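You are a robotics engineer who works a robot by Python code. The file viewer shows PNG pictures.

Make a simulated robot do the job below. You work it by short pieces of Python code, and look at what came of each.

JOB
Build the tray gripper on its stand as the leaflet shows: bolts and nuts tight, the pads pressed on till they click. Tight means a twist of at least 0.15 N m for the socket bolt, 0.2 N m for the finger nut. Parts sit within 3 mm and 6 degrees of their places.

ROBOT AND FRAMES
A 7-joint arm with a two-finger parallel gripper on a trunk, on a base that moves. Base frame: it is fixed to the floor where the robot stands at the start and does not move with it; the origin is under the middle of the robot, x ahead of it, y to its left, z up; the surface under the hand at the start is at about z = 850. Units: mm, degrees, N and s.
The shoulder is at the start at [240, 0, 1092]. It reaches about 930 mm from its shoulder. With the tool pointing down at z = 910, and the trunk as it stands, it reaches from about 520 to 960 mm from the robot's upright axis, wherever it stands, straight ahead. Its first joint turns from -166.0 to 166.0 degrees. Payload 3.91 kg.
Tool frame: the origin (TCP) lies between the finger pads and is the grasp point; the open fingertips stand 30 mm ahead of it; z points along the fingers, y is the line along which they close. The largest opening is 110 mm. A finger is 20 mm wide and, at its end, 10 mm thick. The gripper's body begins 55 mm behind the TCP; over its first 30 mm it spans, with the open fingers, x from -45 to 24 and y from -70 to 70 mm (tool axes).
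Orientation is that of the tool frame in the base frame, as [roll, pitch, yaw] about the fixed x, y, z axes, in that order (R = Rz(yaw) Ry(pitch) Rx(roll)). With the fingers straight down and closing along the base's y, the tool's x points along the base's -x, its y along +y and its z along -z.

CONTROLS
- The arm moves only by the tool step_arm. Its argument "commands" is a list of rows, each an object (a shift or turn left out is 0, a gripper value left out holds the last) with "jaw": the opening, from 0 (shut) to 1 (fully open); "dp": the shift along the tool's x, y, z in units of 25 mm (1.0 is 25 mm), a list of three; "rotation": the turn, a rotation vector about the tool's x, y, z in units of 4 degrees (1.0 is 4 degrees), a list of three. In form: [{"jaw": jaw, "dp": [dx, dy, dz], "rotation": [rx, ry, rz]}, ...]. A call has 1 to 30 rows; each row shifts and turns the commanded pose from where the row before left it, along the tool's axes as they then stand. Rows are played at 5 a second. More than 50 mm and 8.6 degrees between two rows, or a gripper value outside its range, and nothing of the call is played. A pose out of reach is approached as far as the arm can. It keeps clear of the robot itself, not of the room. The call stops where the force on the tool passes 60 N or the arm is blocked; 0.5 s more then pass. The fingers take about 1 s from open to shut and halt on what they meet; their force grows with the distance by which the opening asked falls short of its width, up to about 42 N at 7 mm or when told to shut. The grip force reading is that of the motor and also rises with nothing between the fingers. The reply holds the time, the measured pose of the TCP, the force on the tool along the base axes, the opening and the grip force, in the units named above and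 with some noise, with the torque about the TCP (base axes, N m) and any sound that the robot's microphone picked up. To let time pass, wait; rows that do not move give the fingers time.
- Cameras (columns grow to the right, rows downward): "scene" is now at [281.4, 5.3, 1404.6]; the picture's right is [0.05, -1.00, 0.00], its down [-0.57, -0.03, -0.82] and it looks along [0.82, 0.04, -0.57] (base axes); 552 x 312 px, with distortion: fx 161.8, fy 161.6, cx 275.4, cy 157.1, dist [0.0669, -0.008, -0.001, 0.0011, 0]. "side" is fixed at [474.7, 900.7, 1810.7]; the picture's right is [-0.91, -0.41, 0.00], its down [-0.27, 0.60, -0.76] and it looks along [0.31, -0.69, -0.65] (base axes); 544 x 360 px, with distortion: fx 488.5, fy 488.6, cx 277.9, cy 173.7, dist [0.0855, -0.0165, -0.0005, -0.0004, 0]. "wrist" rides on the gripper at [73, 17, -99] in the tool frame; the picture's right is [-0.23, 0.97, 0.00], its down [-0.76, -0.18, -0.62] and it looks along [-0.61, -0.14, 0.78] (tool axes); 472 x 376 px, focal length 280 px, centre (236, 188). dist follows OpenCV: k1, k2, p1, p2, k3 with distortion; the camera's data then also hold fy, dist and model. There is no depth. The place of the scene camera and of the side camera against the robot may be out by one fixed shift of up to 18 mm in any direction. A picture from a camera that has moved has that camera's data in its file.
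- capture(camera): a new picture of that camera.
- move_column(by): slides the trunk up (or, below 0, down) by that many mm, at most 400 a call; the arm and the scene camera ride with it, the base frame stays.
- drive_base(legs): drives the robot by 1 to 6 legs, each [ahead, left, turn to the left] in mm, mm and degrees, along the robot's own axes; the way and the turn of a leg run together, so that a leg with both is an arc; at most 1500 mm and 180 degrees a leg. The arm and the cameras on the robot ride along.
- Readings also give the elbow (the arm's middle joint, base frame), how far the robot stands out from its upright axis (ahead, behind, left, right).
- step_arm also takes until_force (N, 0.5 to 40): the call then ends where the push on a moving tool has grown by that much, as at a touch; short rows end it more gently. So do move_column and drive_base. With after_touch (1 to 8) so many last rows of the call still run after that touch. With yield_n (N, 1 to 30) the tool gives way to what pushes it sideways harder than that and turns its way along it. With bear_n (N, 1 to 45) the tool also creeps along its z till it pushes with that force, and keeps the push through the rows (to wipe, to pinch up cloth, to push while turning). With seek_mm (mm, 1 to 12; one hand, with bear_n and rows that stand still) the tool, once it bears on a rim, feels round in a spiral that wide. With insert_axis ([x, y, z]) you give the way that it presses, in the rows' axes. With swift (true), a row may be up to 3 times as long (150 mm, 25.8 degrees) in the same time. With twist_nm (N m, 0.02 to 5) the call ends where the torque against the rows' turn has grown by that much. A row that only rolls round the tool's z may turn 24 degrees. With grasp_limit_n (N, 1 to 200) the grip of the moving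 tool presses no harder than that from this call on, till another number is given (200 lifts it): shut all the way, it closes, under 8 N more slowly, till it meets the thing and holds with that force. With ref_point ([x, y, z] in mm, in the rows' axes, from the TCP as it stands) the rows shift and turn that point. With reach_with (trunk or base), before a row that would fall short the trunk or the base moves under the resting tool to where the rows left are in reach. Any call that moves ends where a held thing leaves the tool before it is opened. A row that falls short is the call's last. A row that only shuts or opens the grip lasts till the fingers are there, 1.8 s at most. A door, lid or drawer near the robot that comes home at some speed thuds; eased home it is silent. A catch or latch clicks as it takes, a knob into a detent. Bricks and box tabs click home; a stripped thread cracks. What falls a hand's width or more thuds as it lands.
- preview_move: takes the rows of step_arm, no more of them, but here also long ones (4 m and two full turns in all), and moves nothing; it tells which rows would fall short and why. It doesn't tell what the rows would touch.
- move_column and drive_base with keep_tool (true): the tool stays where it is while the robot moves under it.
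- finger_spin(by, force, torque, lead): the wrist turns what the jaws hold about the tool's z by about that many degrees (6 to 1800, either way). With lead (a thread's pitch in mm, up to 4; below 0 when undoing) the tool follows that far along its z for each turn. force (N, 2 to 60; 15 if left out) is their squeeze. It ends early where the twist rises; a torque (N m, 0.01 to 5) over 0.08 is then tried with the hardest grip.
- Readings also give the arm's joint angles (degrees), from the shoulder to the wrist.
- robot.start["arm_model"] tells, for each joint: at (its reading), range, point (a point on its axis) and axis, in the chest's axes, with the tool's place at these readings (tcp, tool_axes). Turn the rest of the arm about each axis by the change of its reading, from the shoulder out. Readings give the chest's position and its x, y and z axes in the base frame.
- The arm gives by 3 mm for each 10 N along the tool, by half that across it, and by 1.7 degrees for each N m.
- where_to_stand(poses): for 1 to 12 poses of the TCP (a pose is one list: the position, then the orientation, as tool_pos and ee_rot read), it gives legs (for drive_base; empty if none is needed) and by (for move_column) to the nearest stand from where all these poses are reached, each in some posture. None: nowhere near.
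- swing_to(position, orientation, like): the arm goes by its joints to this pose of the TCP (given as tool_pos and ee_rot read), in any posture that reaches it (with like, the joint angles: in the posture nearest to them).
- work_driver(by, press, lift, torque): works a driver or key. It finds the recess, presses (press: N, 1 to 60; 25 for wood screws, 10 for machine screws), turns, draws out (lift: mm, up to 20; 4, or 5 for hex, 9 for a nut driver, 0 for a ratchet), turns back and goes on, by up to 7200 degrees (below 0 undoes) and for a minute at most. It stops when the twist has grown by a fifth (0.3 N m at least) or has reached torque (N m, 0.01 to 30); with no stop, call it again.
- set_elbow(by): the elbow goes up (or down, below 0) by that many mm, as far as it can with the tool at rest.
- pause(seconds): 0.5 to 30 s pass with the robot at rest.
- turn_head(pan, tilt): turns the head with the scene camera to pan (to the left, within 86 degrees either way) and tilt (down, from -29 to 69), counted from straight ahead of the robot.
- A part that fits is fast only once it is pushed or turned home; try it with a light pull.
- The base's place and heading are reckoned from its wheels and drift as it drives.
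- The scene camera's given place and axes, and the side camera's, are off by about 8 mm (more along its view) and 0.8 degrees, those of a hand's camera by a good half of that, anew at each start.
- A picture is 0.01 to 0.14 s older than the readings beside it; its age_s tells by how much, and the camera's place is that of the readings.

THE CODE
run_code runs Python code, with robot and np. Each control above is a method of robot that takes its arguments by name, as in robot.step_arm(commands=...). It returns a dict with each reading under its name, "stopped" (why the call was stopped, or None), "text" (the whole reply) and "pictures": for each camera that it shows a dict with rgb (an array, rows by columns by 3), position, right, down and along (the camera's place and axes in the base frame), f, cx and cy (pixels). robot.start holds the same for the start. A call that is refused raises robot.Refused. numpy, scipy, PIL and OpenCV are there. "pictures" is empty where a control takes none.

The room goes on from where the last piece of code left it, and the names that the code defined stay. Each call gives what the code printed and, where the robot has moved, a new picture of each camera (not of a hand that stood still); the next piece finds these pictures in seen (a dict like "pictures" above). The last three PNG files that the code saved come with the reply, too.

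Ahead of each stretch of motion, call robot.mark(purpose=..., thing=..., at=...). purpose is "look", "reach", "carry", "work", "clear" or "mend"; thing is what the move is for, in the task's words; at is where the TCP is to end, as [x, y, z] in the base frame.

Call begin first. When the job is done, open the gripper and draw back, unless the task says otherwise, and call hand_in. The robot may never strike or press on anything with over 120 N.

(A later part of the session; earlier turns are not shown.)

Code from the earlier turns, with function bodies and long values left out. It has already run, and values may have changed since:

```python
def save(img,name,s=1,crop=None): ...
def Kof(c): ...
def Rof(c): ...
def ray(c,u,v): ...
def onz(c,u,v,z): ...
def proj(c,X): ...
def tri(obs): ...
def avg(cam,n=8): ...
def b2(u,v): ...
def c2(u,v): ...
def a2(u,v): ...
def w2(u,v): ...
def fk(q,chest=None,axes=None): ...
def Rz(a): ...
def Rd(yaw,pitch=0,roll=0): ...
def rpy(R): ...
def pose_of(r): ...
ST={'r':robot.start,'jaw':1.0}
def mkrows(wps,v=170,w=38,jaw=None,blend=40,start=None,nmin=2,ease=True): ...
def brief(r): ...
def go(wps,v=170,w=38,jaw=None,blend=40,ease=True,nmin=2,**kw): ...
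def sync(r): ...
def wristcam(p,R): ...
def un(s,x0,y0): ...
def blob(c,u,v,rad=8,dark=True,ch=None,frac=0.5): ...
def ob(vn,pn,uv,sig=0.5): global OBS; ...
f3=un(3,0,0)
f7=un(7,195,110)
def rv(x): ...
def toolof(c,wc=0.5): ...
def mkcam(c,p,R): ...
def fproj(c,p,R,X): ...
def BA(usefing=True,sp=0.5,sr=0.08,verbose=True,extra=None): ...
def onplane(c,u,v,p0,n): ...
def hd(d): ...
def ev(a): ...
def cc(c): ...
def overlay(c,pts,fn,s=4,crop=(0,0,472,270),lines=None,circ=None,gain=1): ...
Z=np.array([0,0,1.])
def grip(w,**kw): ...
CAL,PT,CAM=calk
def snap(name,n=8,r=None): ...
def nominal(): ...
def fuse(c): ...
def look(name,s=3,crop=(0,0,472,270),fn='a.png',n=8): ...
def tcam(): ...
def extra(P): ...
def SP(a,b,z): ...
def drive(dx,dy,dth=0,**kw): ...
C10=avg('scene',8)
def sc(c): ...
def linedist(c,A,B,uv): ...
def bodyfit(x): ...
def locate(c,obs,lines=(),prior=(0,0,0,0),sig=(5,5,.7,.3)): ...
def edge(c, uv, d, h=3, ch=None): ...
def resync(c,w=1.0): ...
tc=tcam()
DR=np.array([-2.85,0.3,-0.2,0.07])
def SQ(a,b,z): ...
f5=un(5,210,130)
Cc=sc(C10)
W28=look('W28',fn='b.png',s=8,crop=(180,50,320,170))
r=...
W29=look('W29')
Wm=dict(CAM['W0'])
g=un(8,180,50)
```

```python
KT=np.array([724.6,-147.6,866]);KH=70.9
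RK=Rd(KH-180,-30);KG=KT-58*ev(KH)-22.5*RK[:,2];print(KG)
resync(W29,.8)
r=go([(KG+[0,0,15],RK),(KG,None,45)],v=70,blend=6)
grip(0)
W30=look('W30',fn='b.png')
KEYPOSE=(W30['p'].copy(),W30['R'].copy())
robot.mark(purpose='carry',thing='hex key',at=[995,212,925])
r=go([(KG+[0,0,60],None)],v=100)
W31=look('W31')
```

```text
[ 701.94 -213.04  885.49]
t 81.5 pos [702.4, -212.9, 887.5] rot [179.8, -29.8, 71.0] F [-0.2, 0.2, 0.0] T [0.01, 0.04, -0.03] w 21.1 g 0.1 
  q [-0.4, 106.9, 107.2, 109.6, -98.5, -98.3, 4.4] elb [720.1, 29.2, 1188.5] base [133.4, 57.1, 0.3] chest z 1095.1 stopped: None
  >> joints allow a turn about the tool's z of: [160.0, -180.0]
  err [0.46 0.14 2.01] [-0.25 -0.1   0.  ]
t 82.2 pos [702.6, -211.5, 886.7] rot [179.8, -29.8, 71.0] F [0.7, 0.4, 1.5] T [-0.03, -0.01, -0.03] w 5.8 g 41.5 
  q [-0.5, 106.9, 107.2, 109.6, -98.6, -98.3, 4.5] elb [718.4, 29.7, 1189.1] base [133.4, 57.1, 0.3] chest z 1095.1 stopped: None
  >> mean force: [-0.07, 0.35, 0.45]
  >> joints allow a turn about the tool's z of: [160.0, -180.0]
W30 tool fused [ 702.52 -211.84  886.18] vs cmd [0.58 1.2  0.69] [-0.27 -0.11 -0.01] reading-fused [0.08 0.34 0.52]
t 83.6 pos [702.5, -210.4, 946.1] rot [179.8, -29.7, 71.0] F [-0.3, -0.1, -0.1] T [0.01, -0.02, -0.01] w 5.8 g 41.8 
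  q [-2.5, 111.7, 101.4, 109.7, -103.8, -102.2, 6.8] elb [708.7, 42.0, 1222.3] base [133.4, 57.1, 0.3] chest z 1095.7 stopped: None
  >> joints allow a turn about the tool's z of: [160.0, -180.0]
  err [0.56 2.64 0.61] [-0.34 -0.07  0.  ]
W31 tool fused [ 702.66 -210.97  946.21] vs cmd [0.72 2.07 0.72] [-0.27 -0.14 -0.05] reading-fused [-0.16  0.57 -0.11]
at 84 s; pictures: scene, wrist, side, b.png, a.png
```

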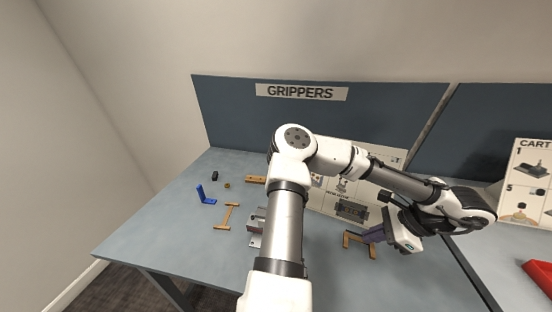

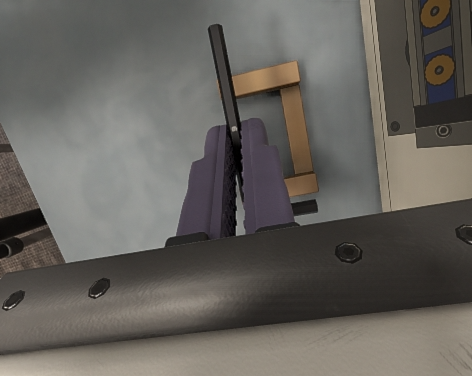

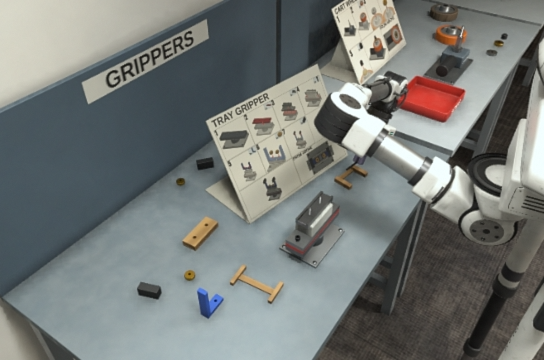

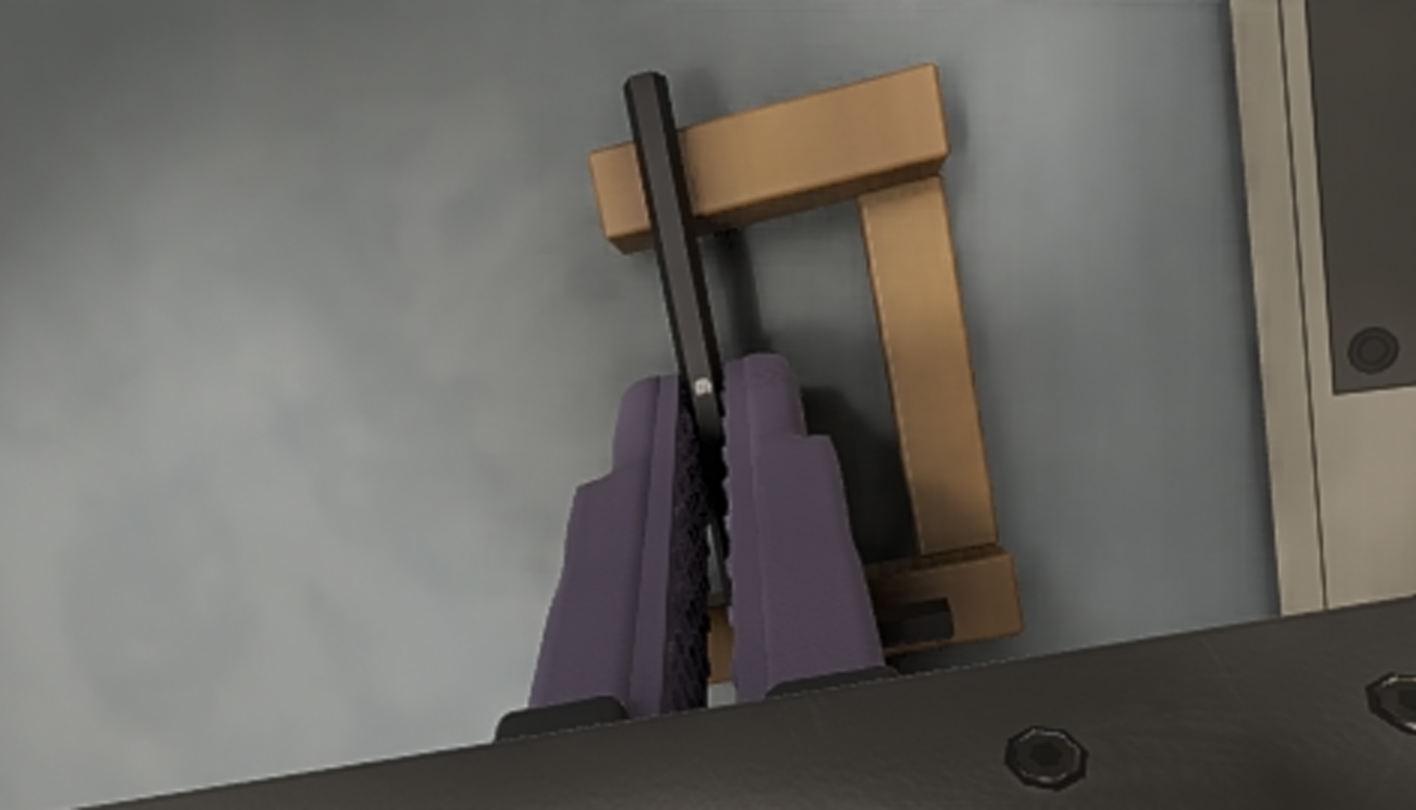

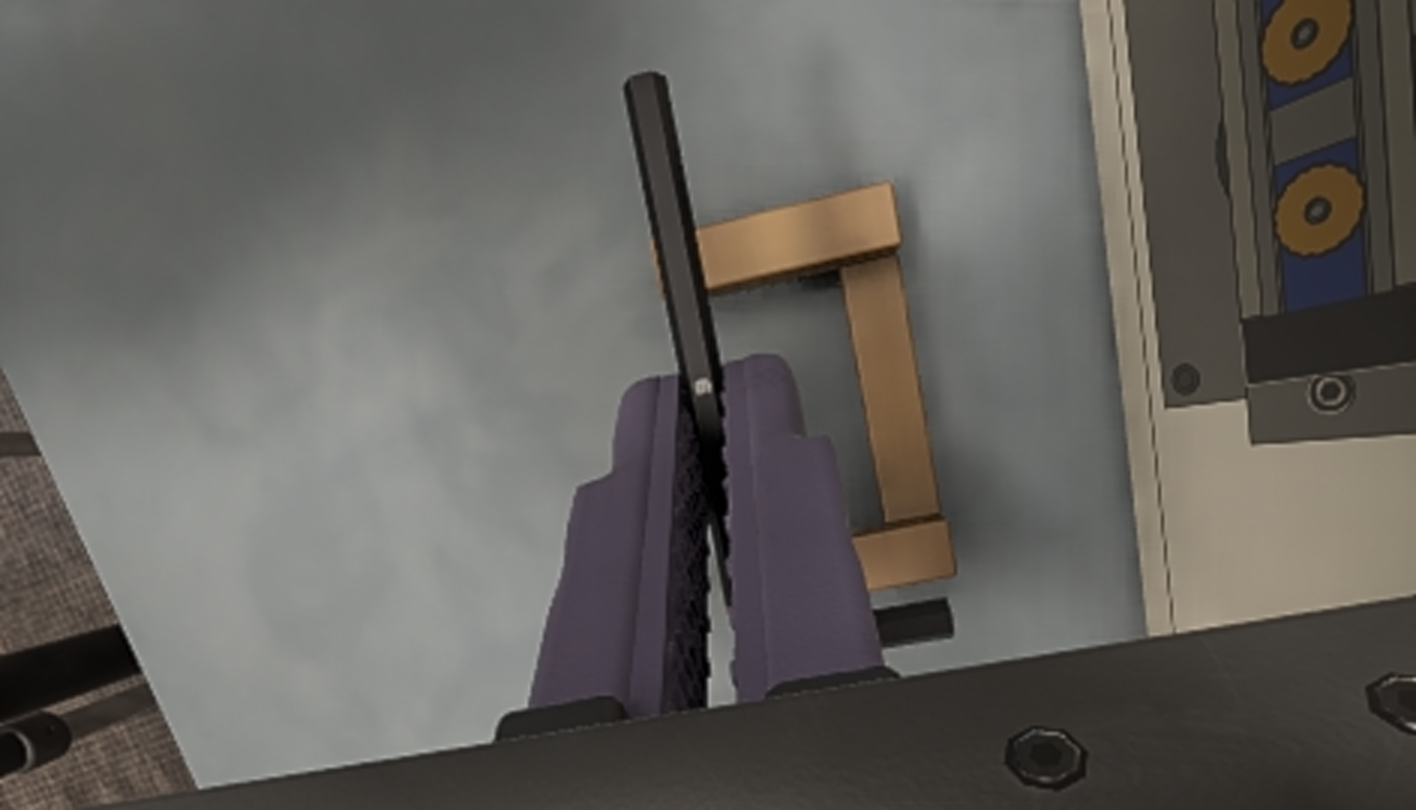

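```python
KTIP=W30['R'].T@(onz(W30,*f3(645,77),866)-W30['p']);KDIR=W30['R'].T@ev(KH);print(KTIP,KDIR)
HB=np.array([1013.1,206.7,866.5]);RS=Rd(-15,60.2);print(RS@KDIR)
pS=HB+7*Z-RS@KTIP;print(pS)
resync(W31,.8)
wps=[([715,-110,1080],Rd(-90,-8)),([850,170,1085],Rd(-35,35)),(pS+[0,0,50],RS),(pS,None,60)]
rows,_=mkrows(wps+[(pS-22*Z,None)],v=200,w=42);print(len(rows),robot.preview_move(commands=rows)['text'])
r=go(wps,v=190,w=40,blend=30)
W32=look('W32')
overlay(W32,None,'c.png',10,(170,0,270,80),gain=1.5)
```

```text
[49.01  0.21 51.3 ] [ 0.87 -0.    0.5 ]
[-0. -0. -1.]
[993.57 211.71 941.52]
24 every row is in reach
t 88.8 pos [993.1, 213.1, 944.0] rot [179.8, 60.0, 165.0] F [-0.1, -0.1, -0.3] T [-0.02, 0.01, 0.03] w 5.8 g 42.1 
  q [-75.1, 67.0, 79.0, 104.9, -58.0, -46.6, -13.1] elb [489.8, 373.5, 960.1] base [133.4, 57.1, 0.3] chest z 1094.9 stopped: None
  >> joints allow a turn about the tool's z of: [340.0, -190.0]
  err [-0.47  1.39  2.48] [0.15 0.17 0.17]
W32 tool fused [993.79 213.01 944.05] vs cmd [0.22 1.3  2.53] [0.19 0.11 0.2 ] reading-fused [-0.69  0.09 -0.05]
at 89 s; pictures: scene, wrist, side, a.png, c.png
```

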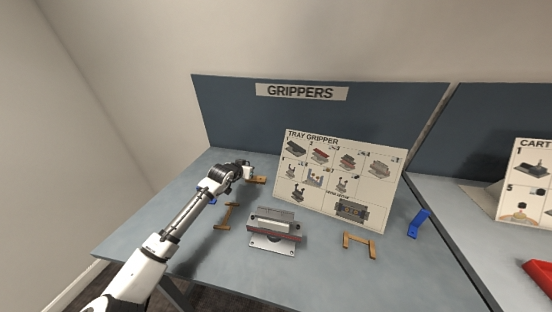

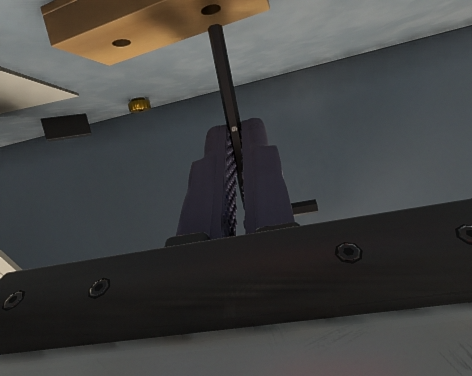

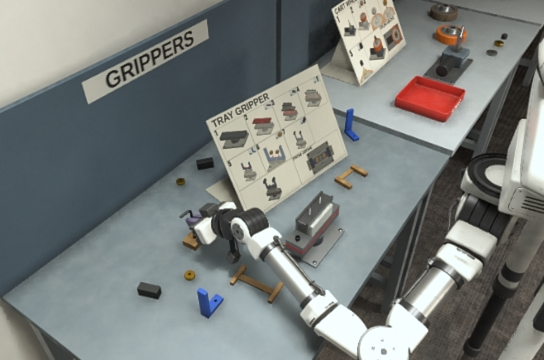

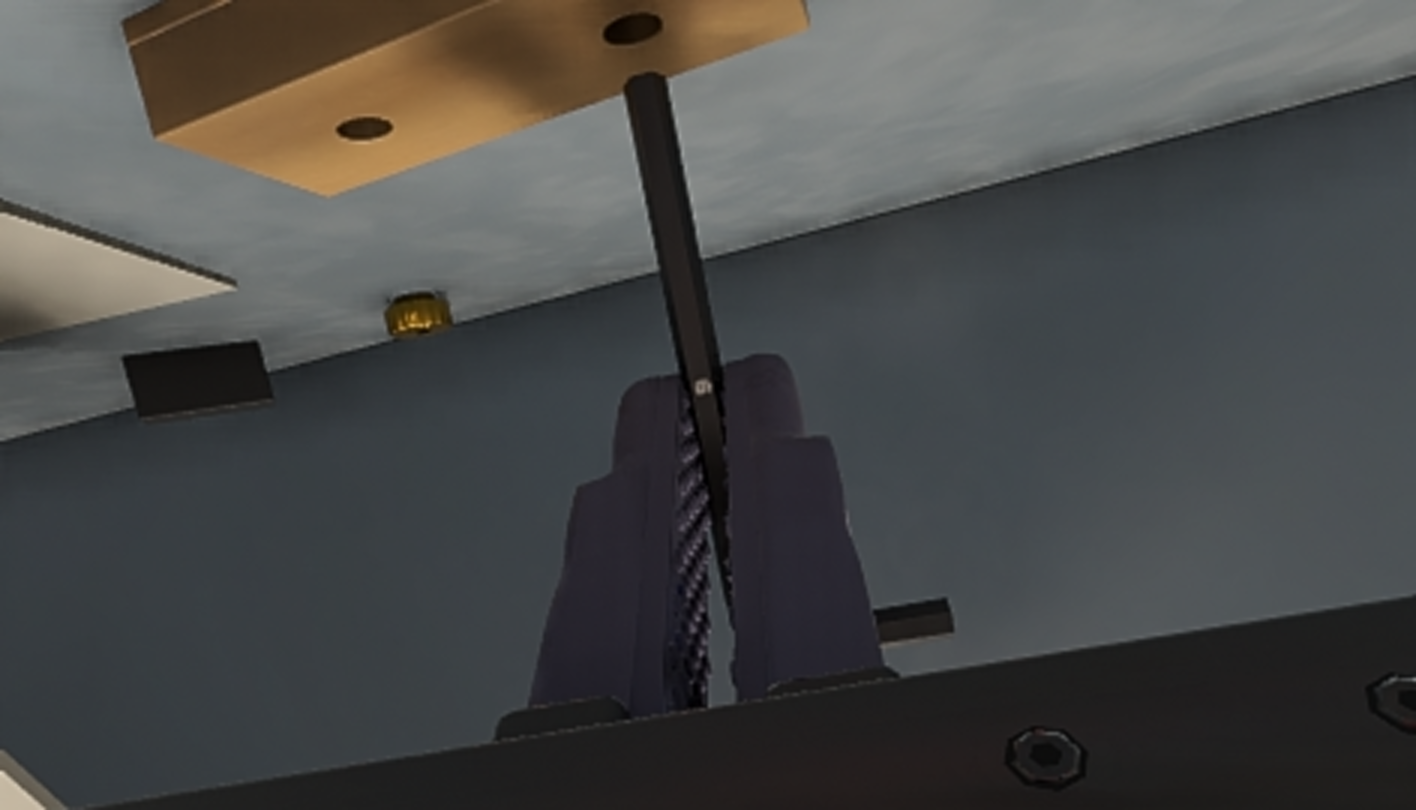

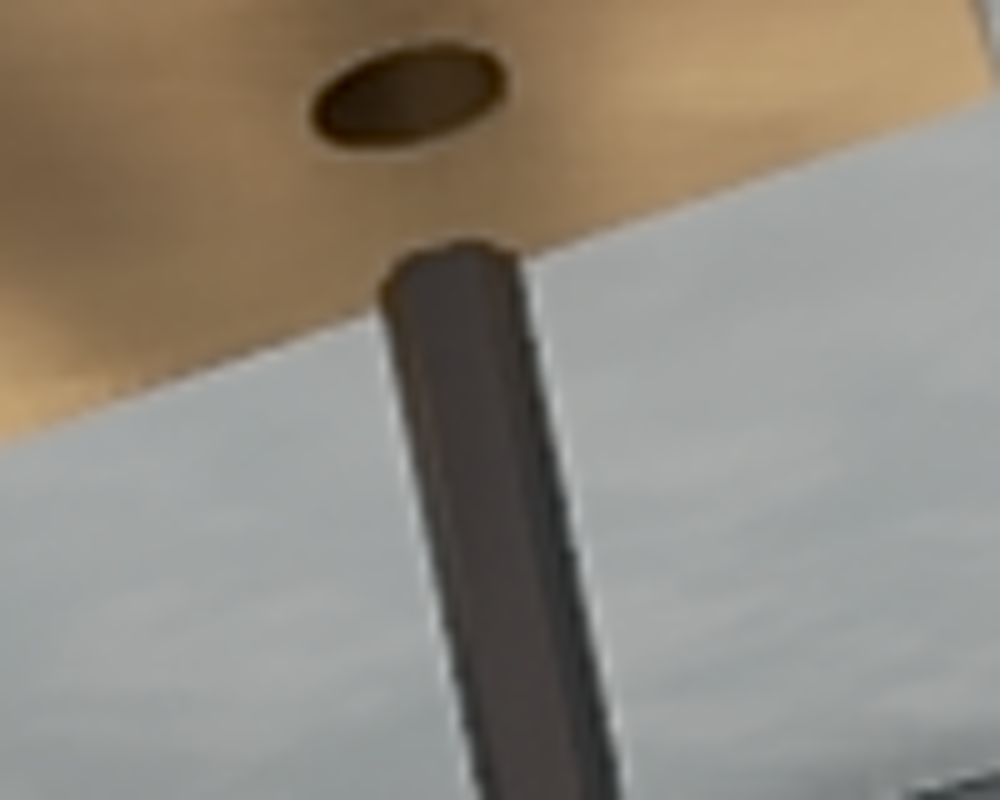

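```python
g=un(10,170,0)
tip=W32['p']+W32['R']@KTIP;print('tip',tip,proj(W32,tip),g(452,280))
for z in (866,866.5,867): print(onz(W32,*g(409,96),z),onz(W32,*f3(364.5,128.5),z))
h=onz(W32,*g(409,96),866.5);e=h-tip;e2=HB-tip;a=ev(-15);n=ev(75)
d=n*(e@n)+a*(.3*(e@a)+.7*(e2@a));print(e,e2,d)
if np.linalg.norm(d)<3:
    p=ST['p']+d
    r=go([(p-[0,0,5],None),(p-[0,0,28],None)],v=16,blend=2,until_force=3)
    W33=look('W33')
```

```text
tip [1013.21  208.3   875.97] [[214.67  25.33]] (214.75, 27.55)
[1018.64  205.75  866.  ] [1013.49  153.81  866.  ]
[1017.63  206.13  866.5 ] [1012.52  154.58  866.5 ]
[1016.63  206.52  867.  ] [1011.56  155.35  867.  ]
[ 4.43 -2.16 -9.47] [-0.11 -1.6  -9.47] [ 1.37 -1.34  0.  ]
t 91.3 pos [995.1, 212.5, 920.2] rot [179.7, 60.1, 165.1] F [-0.5, 0.4, 0.5] T [-0.04, -0.01, 0.01] w 5.8 g 42.3 
  q [-75.2, 64.8, 80.3, 104.1, -56.4, -45.3, -11.9] elb [489.2, 367.1, 944.1] base [133.4, 57.1, 0.3] chest z 1094.9 stopped: stopped in row 10: the force on the tool changed by as much as was asked; the commanded pose now lies on the row's line, as far along as the tool got
  >> joints allow a turn about the tool's z of: [350.0, -190.0]
  >> stopped in row 10: the force on the tool changed by as much as was asked; the commanded pose now lies on the row's line, as far along as the tool got
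  err [0.16 2.13 6.68] [0.17 0.06 0.36]
W33 tool fused [995.26 212.83 921.3 ] vs cmd [0.16 0.33 1.1 ] [ 0.04  0.04 -0.05] reading-fused [-0.16 -0.33 -1.1 ]
at 91 s; pictures: scene, wrist, side, a.png
```

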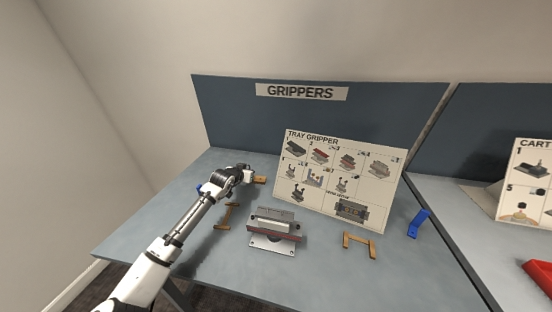

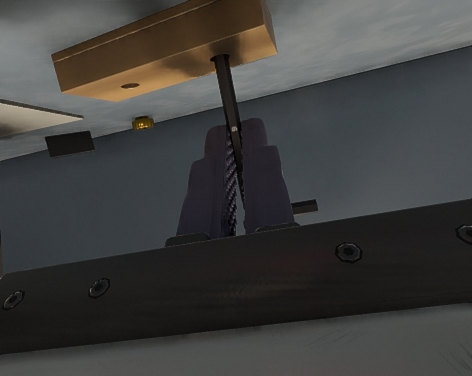

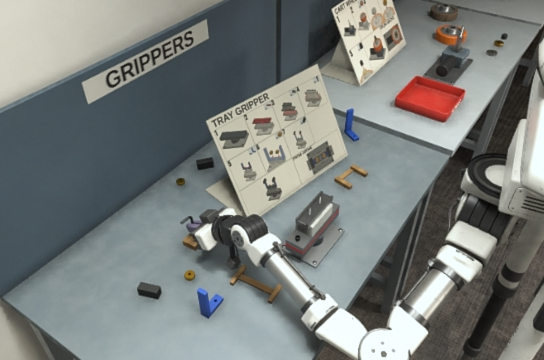

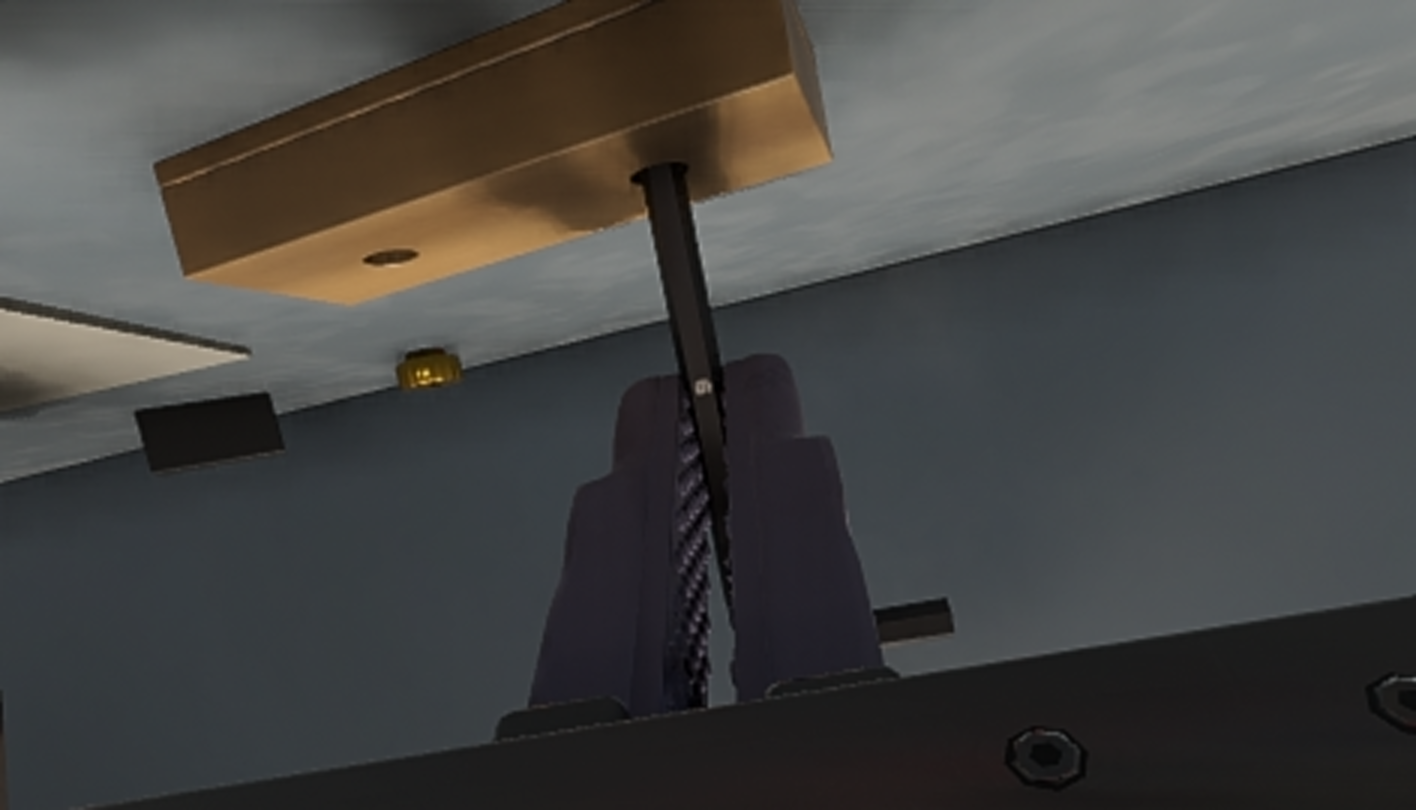

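```python
STANDPOSE=(W33['p'].copy(),W33['R'].copy())
robot.mark(purpose='clear',thing='hex key',at=[960,222,945])
r=robot.step_arm(commands=[{'jaw':w/110} for w in (13,19,25,32,44)]);ST['r']=r;brief(r)
W34=look('W34');S34=avg('side',8)
overlay(W34,None,'a.png',5,(150,20,350,240),gain=1.6)
save(S34['rgb'],'b.png',12,(165,200,235,260))
```

```text
t 93.3 pos [995.1, 212.4, 920.2] rot [179.6, 60.0, 165.0] F [0.4, 0.3, -0.3] T [0.0, 0.0, -0.02] w 44.3 g 0.1 
  q [-75.3, 64.8, 80.3, 104.1, -56.4, -45.3, -11.9] elb [489.2, 367.1, 944.1] base [133.4, 57.1, 0.3] chest z 1094.9 stopped: None
  >> mean force: [-0.03, 0.07, 0.17]
  >> joints allow a turn about the tool's z of: [350.0, -190.0]
W34 tool fused [995.26 212.78 921.29] vs cmd [0.16 0.28 1.09] [ 0.08  0.09 -0.06] reading-fused [-0.16 -0.38 -1.09]
at 93 s; pictures: scene, wrist, side, a.png, b.png
```

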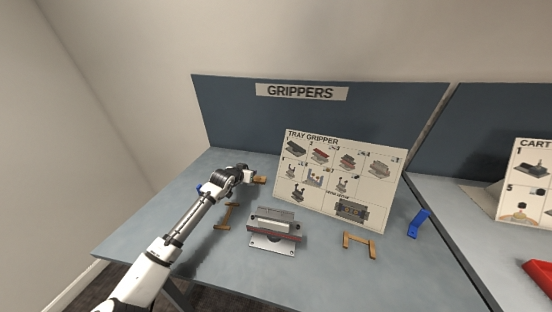

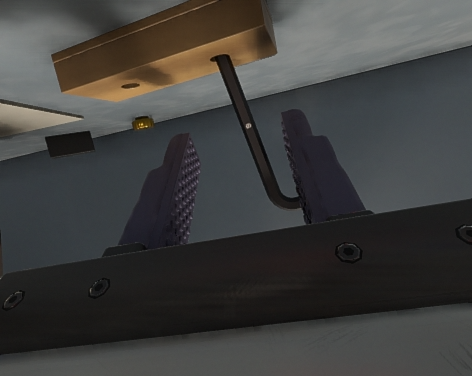

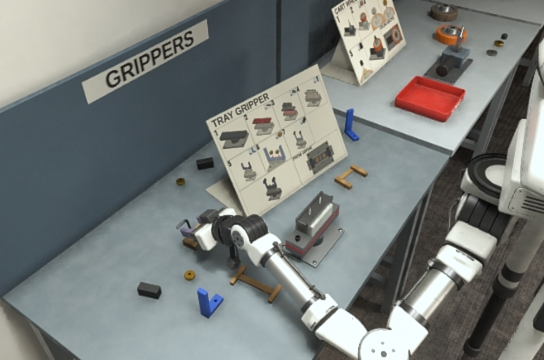

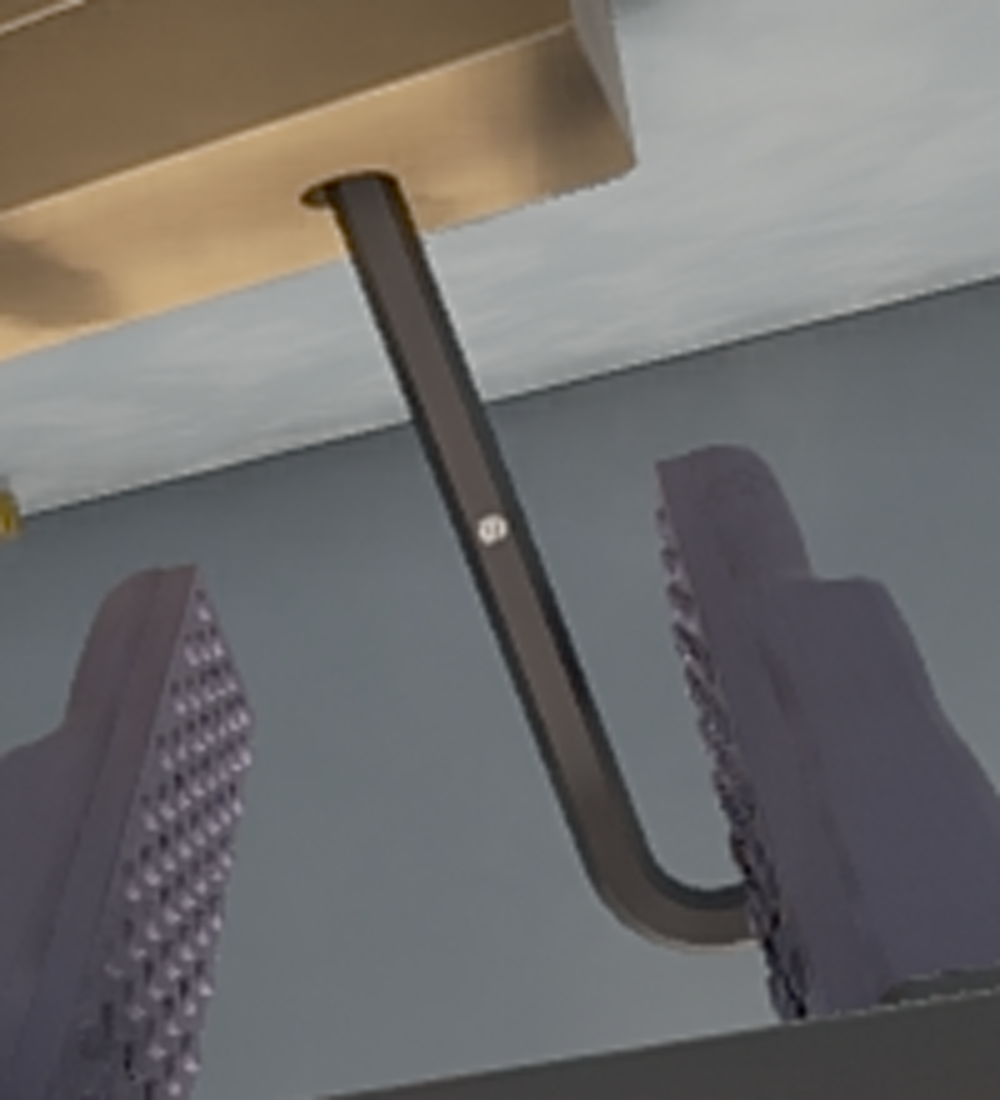

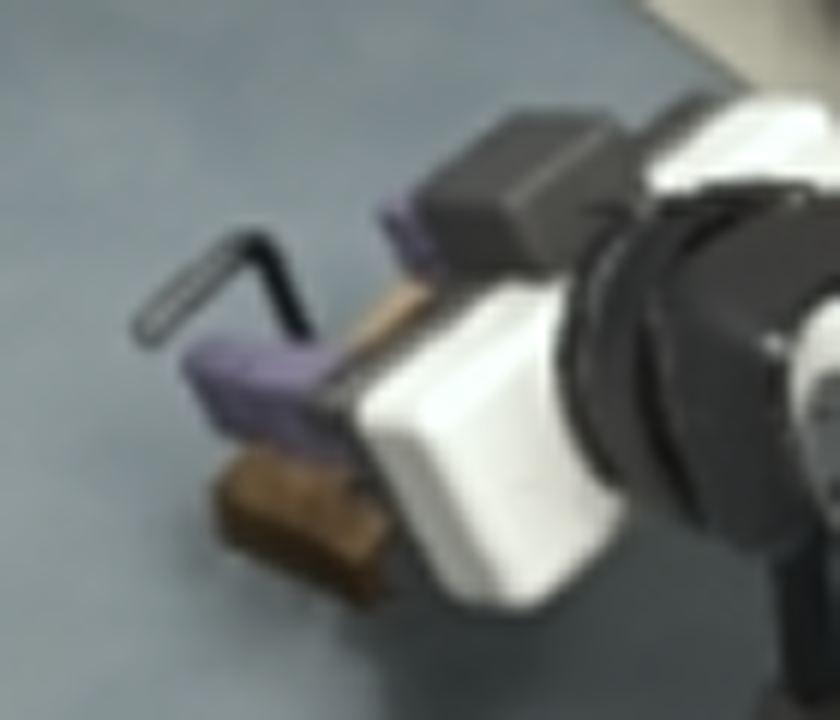

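```python
g=un(5,150,20)
def mid(c,uv,hw=7.2,d=(1,-.36)):
    d=np.array(d)/np.linalg.norm(d);return (edge(c,np.array(uv)-hw*d,d,2.5)+edge(c,np.array(uv)+hw*d,d,2.5))/2
k0=W33['p']+W33['R']@KTIP;print(k0)
pts=np.array([onplane(W34,*mid(W34,g(*p)),k0,ev(-15)) for p in [(410,310),(465,445),(545,640),(595,765)]]);print(pts)
u=np.linalg.svd(pts-pts.mean(0))[2][0];u*=np.sign(u[2]);lean=np.degrees(np.arccos(u[2]));kt=pts.mean(0)+u*(k0[2]-pts.mean(0)[2])/u[2];print(u,lean,kt)
Sd=dict(CAM['S0']);Sd['position']=Sd['position']+DR[:3];g12=un(12,165,200)
print('side top pred',proj(Sd,kt+92*u),g12(250,232))
RG=Rd(-105,lean);pG=kt+90*u
resync(W34,.5)
p=ST['p']
wps=[(p-32*ev(-15)+8*Z,None,80),(p-45*ev(-15)+85*Z,Rd(-30,42)),(pG+62*u,RG),(pG+45*u,None,60)]
rows,_=mkrows(wps+[(pG,None)],v=200,w=42);print(len(rows),robot.preview_move(commands=rows)['text'])
robot.mark(purpose='reach',thing='hex key',at=[float(a) for a in pG])
r=go(wps,v=150,w=40,blend=15,jaw=None)
W35=look('W35')
overlay(W35,[kt+u*k for k in (13.5,40,70,92)]+[kt+92*u+30*RG[:,0]],'c.png',7,(170,50,320,200),gain=1.6)
```

```text
[1014.69  208.17  853.23]
[[1015.32  210.53  879.36]
 [1015.94  212.81  892.7 ]
 [1016.83  216.15  912.54]
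 [1017.46  218.48  925.53]]
[0.05 0.17 0.98] 10.074563142466856 [1014.12  206.03  853.23]
side top pred [[186.02 219.  ]] (185.375, 218.875)
20 every row is in reach
t 97.6 pos [1020.4, 227.7, 986.5] rot [-179.9, 10.0, 74.7] F [-1.1, 0.3, -0.3] T [-0.01, 0.01, -0.01] w 44.3 g 0.1 
  q [-38.2, 95.0, 81.5, 42.5, -97.1, -101.3, 99.2] elb [674.7, 252.8, 1129.7] base [133.4, 57.1, 0.3] chest z 1095.3 stopped: None
  >> joints allow a turn about the tool's z of: [70.0, -270.0]
  err [ 0.17 -1.14  0.36] [ 0.1   0.08 -0.32]
W35 tool fused [1020.37  226.53  986.26] vs cmd [ 0.14 -2.31  0.12] [ 0.01  0.02 -0.26] reading-fused [0.03 1.17 0.24]
at 98 s; pictures: scene, wrist, side, a.png, c.png
```

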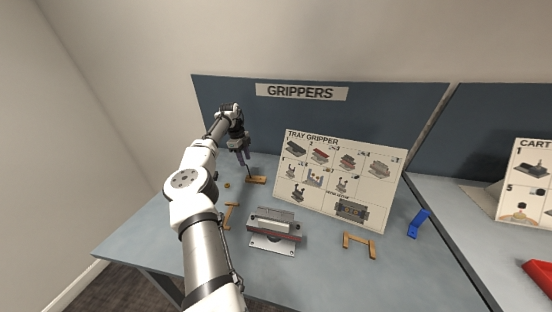

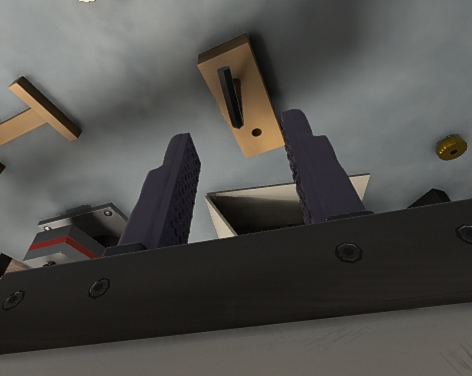

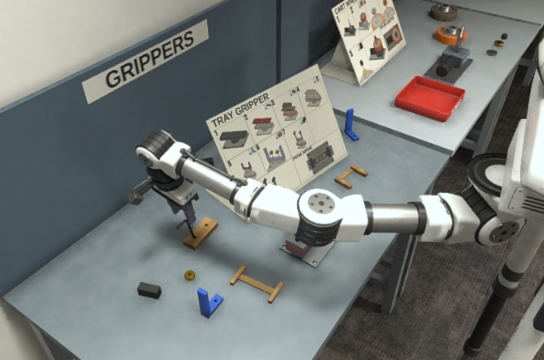

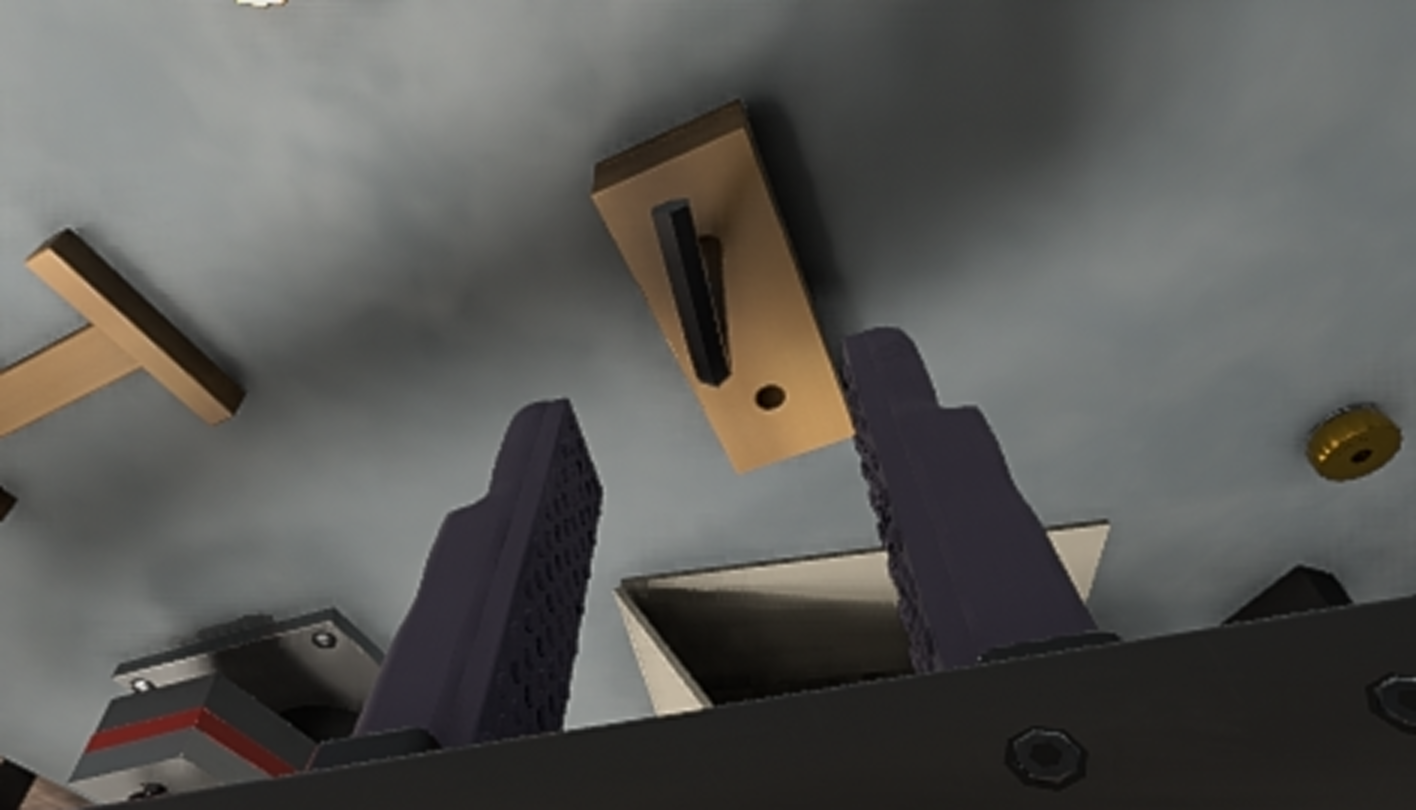

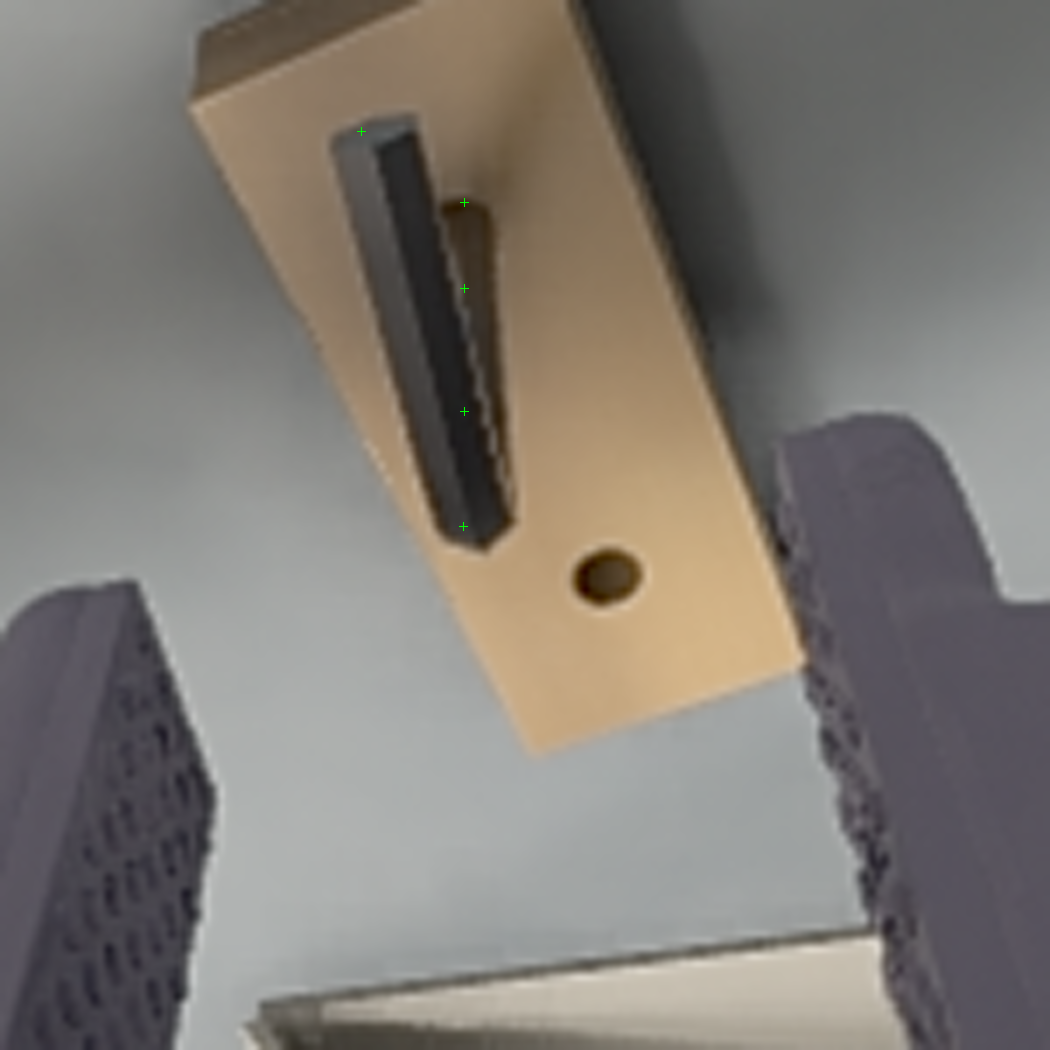

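```python
g=un(7,170,50)
hR35=onz(W35,*g(607,577),866.5);print(hR35)
# the holes as seen from the side view W34, on the vertical plane through them
for nm,uv,ref in [('L',f3(660,173),HB),('R',f3(391,257),np.array([1008.2,156.7,866.5]))]: print(nm,onplane(W34,*uv,ref,ev(-15))-ref)
o34=(onplane(W34,*f3(660,173),HB,ev(-15))-HB)@ev(75);o35=hR35-[1008.2,156.7,866.5]
k35=kt-o34*ev(75)+(o35@ev(75))*ev(75)
e=W35['R'].T@(k35+90*u-W35['p']);print('key grasp point in tool',e)
print('bend in tool',onz(tc,*g(476,520),e[2]-0.0),'short end',onz(tc,*g(376,133),e[2]-2))
```

```text
[1006.91  154.99  866.5 ]
L [0.33 1.21 1.25]
R [0.29 1.09 1.12]
key grasp point in tool [-1.01 -0.68 45.3 ]
bend in tool [ 1.21  0.09 45.3 ] short end [31.66  0.06 43.3 ]
at 98 s; pictures: none, as the robot has not moved
```

```python
p=ST['p']+ST['R']@np.array([-0.6,-0.1,45.3])
r=go([(p,None)],v=60,jaw=24)
grip(0,grasp_limit_n=200)
W36=look('W36',fn='b.png');REGRASP=(W36['p'].copy(),W36['R'].copy())
robot.mark(purpose='carry',thing='hex key',at=[751,149.3,1029])
r=go([(p+25*u,None,45),(p+25*u+[-25,0,70],Rd(-100))],v=120,blend=10)
W37=look('W37');S37=avg('side',12);C37=avg('scene',12)
overlay(W37,[W37['p']+W37['R']@np.array(q) for q in [(0,0,90),(3.5,0,90),(0,0,60),(30,0,-2)]],'c.png',8,(160,50,300,180),gain=1.6)
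```

```text
t 99.0 pos [1018.5, 219.4, 941.6] rot [-179.8, 10.0, 74.7] F [0.0, -0.4, 0.0] T [0.04, 0.03, 0.0] w 24.3 g 0.1 
  q [-40.2, 90.7, 81.6, 47.9, -94.9, -98.0, 96.7] elb [667.6, 265.4, 1105.4] base [133.4, 57.1, 0.3] chest z 1095.3 stopped: None
  >> joints allow a turn about the tool's z of: [70.0, -270.0]
  err [ 0.57 -1.24 -0.05] [ 0.12  0.17 -0.33]
t 100.2 pos [1018.5, 219.0, 941.8] rot [-179.8, 10.0, 74.7] F [-0.7, 0.0, 0.0] T [-0.03, 0.02, 0.01] w 5.2 g 42.4 
  q [-40.1, 90.7, 81.6, 47.9, -94.9, -98.1, 96.6] elb [667.6, 265.4, 1105.4] base [133.4, 57.1, 0.3] chest z 1095.3 stopped: None
  >> mean force: [0.08, 0.0, -0.06]
  >> joints allow a turn about the tool's z of: [70.0, -270.0]
W36 tool fused [1017.94  218.63  941.48] vs cmd [ 0.01 -2.01 -0.17] [ 0.1   0.08 -0.34] reading-fused [0.56 0.37 0.32]
t 102.3 pos [992.3, 224.1, 1036.3] rot [-179.7, -0.1, 79.8] F [-1.0, -0.7, -0.2] T [-0.02, -0.03, 0.01] w 5.3 g 41.6 
  q [-44.8, 99.7, 81.1, 59.2, -94.0, -102.9, 84.8] elb [645.0, 284.4, 1160.2] base [133.4, 57.1, 0.3] chest z 1094.8 stopped: None
  >> joints allow a turn about the tool's z of: [80.0, -260.0]
  err [-1.76 -0.77  0.04] [ 0.15  0.28 -0.2 ]
W37 tool fused [ 992.24  224.04 1036.25] vs cmd [-1.82 -0.83 -0.01] [ 0.09  0.27 -0.21] reading-fused [0.06 0.06 0.05]
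at 102 s; pictures: scene, wrist, side, b.png, a.png, c.png
```

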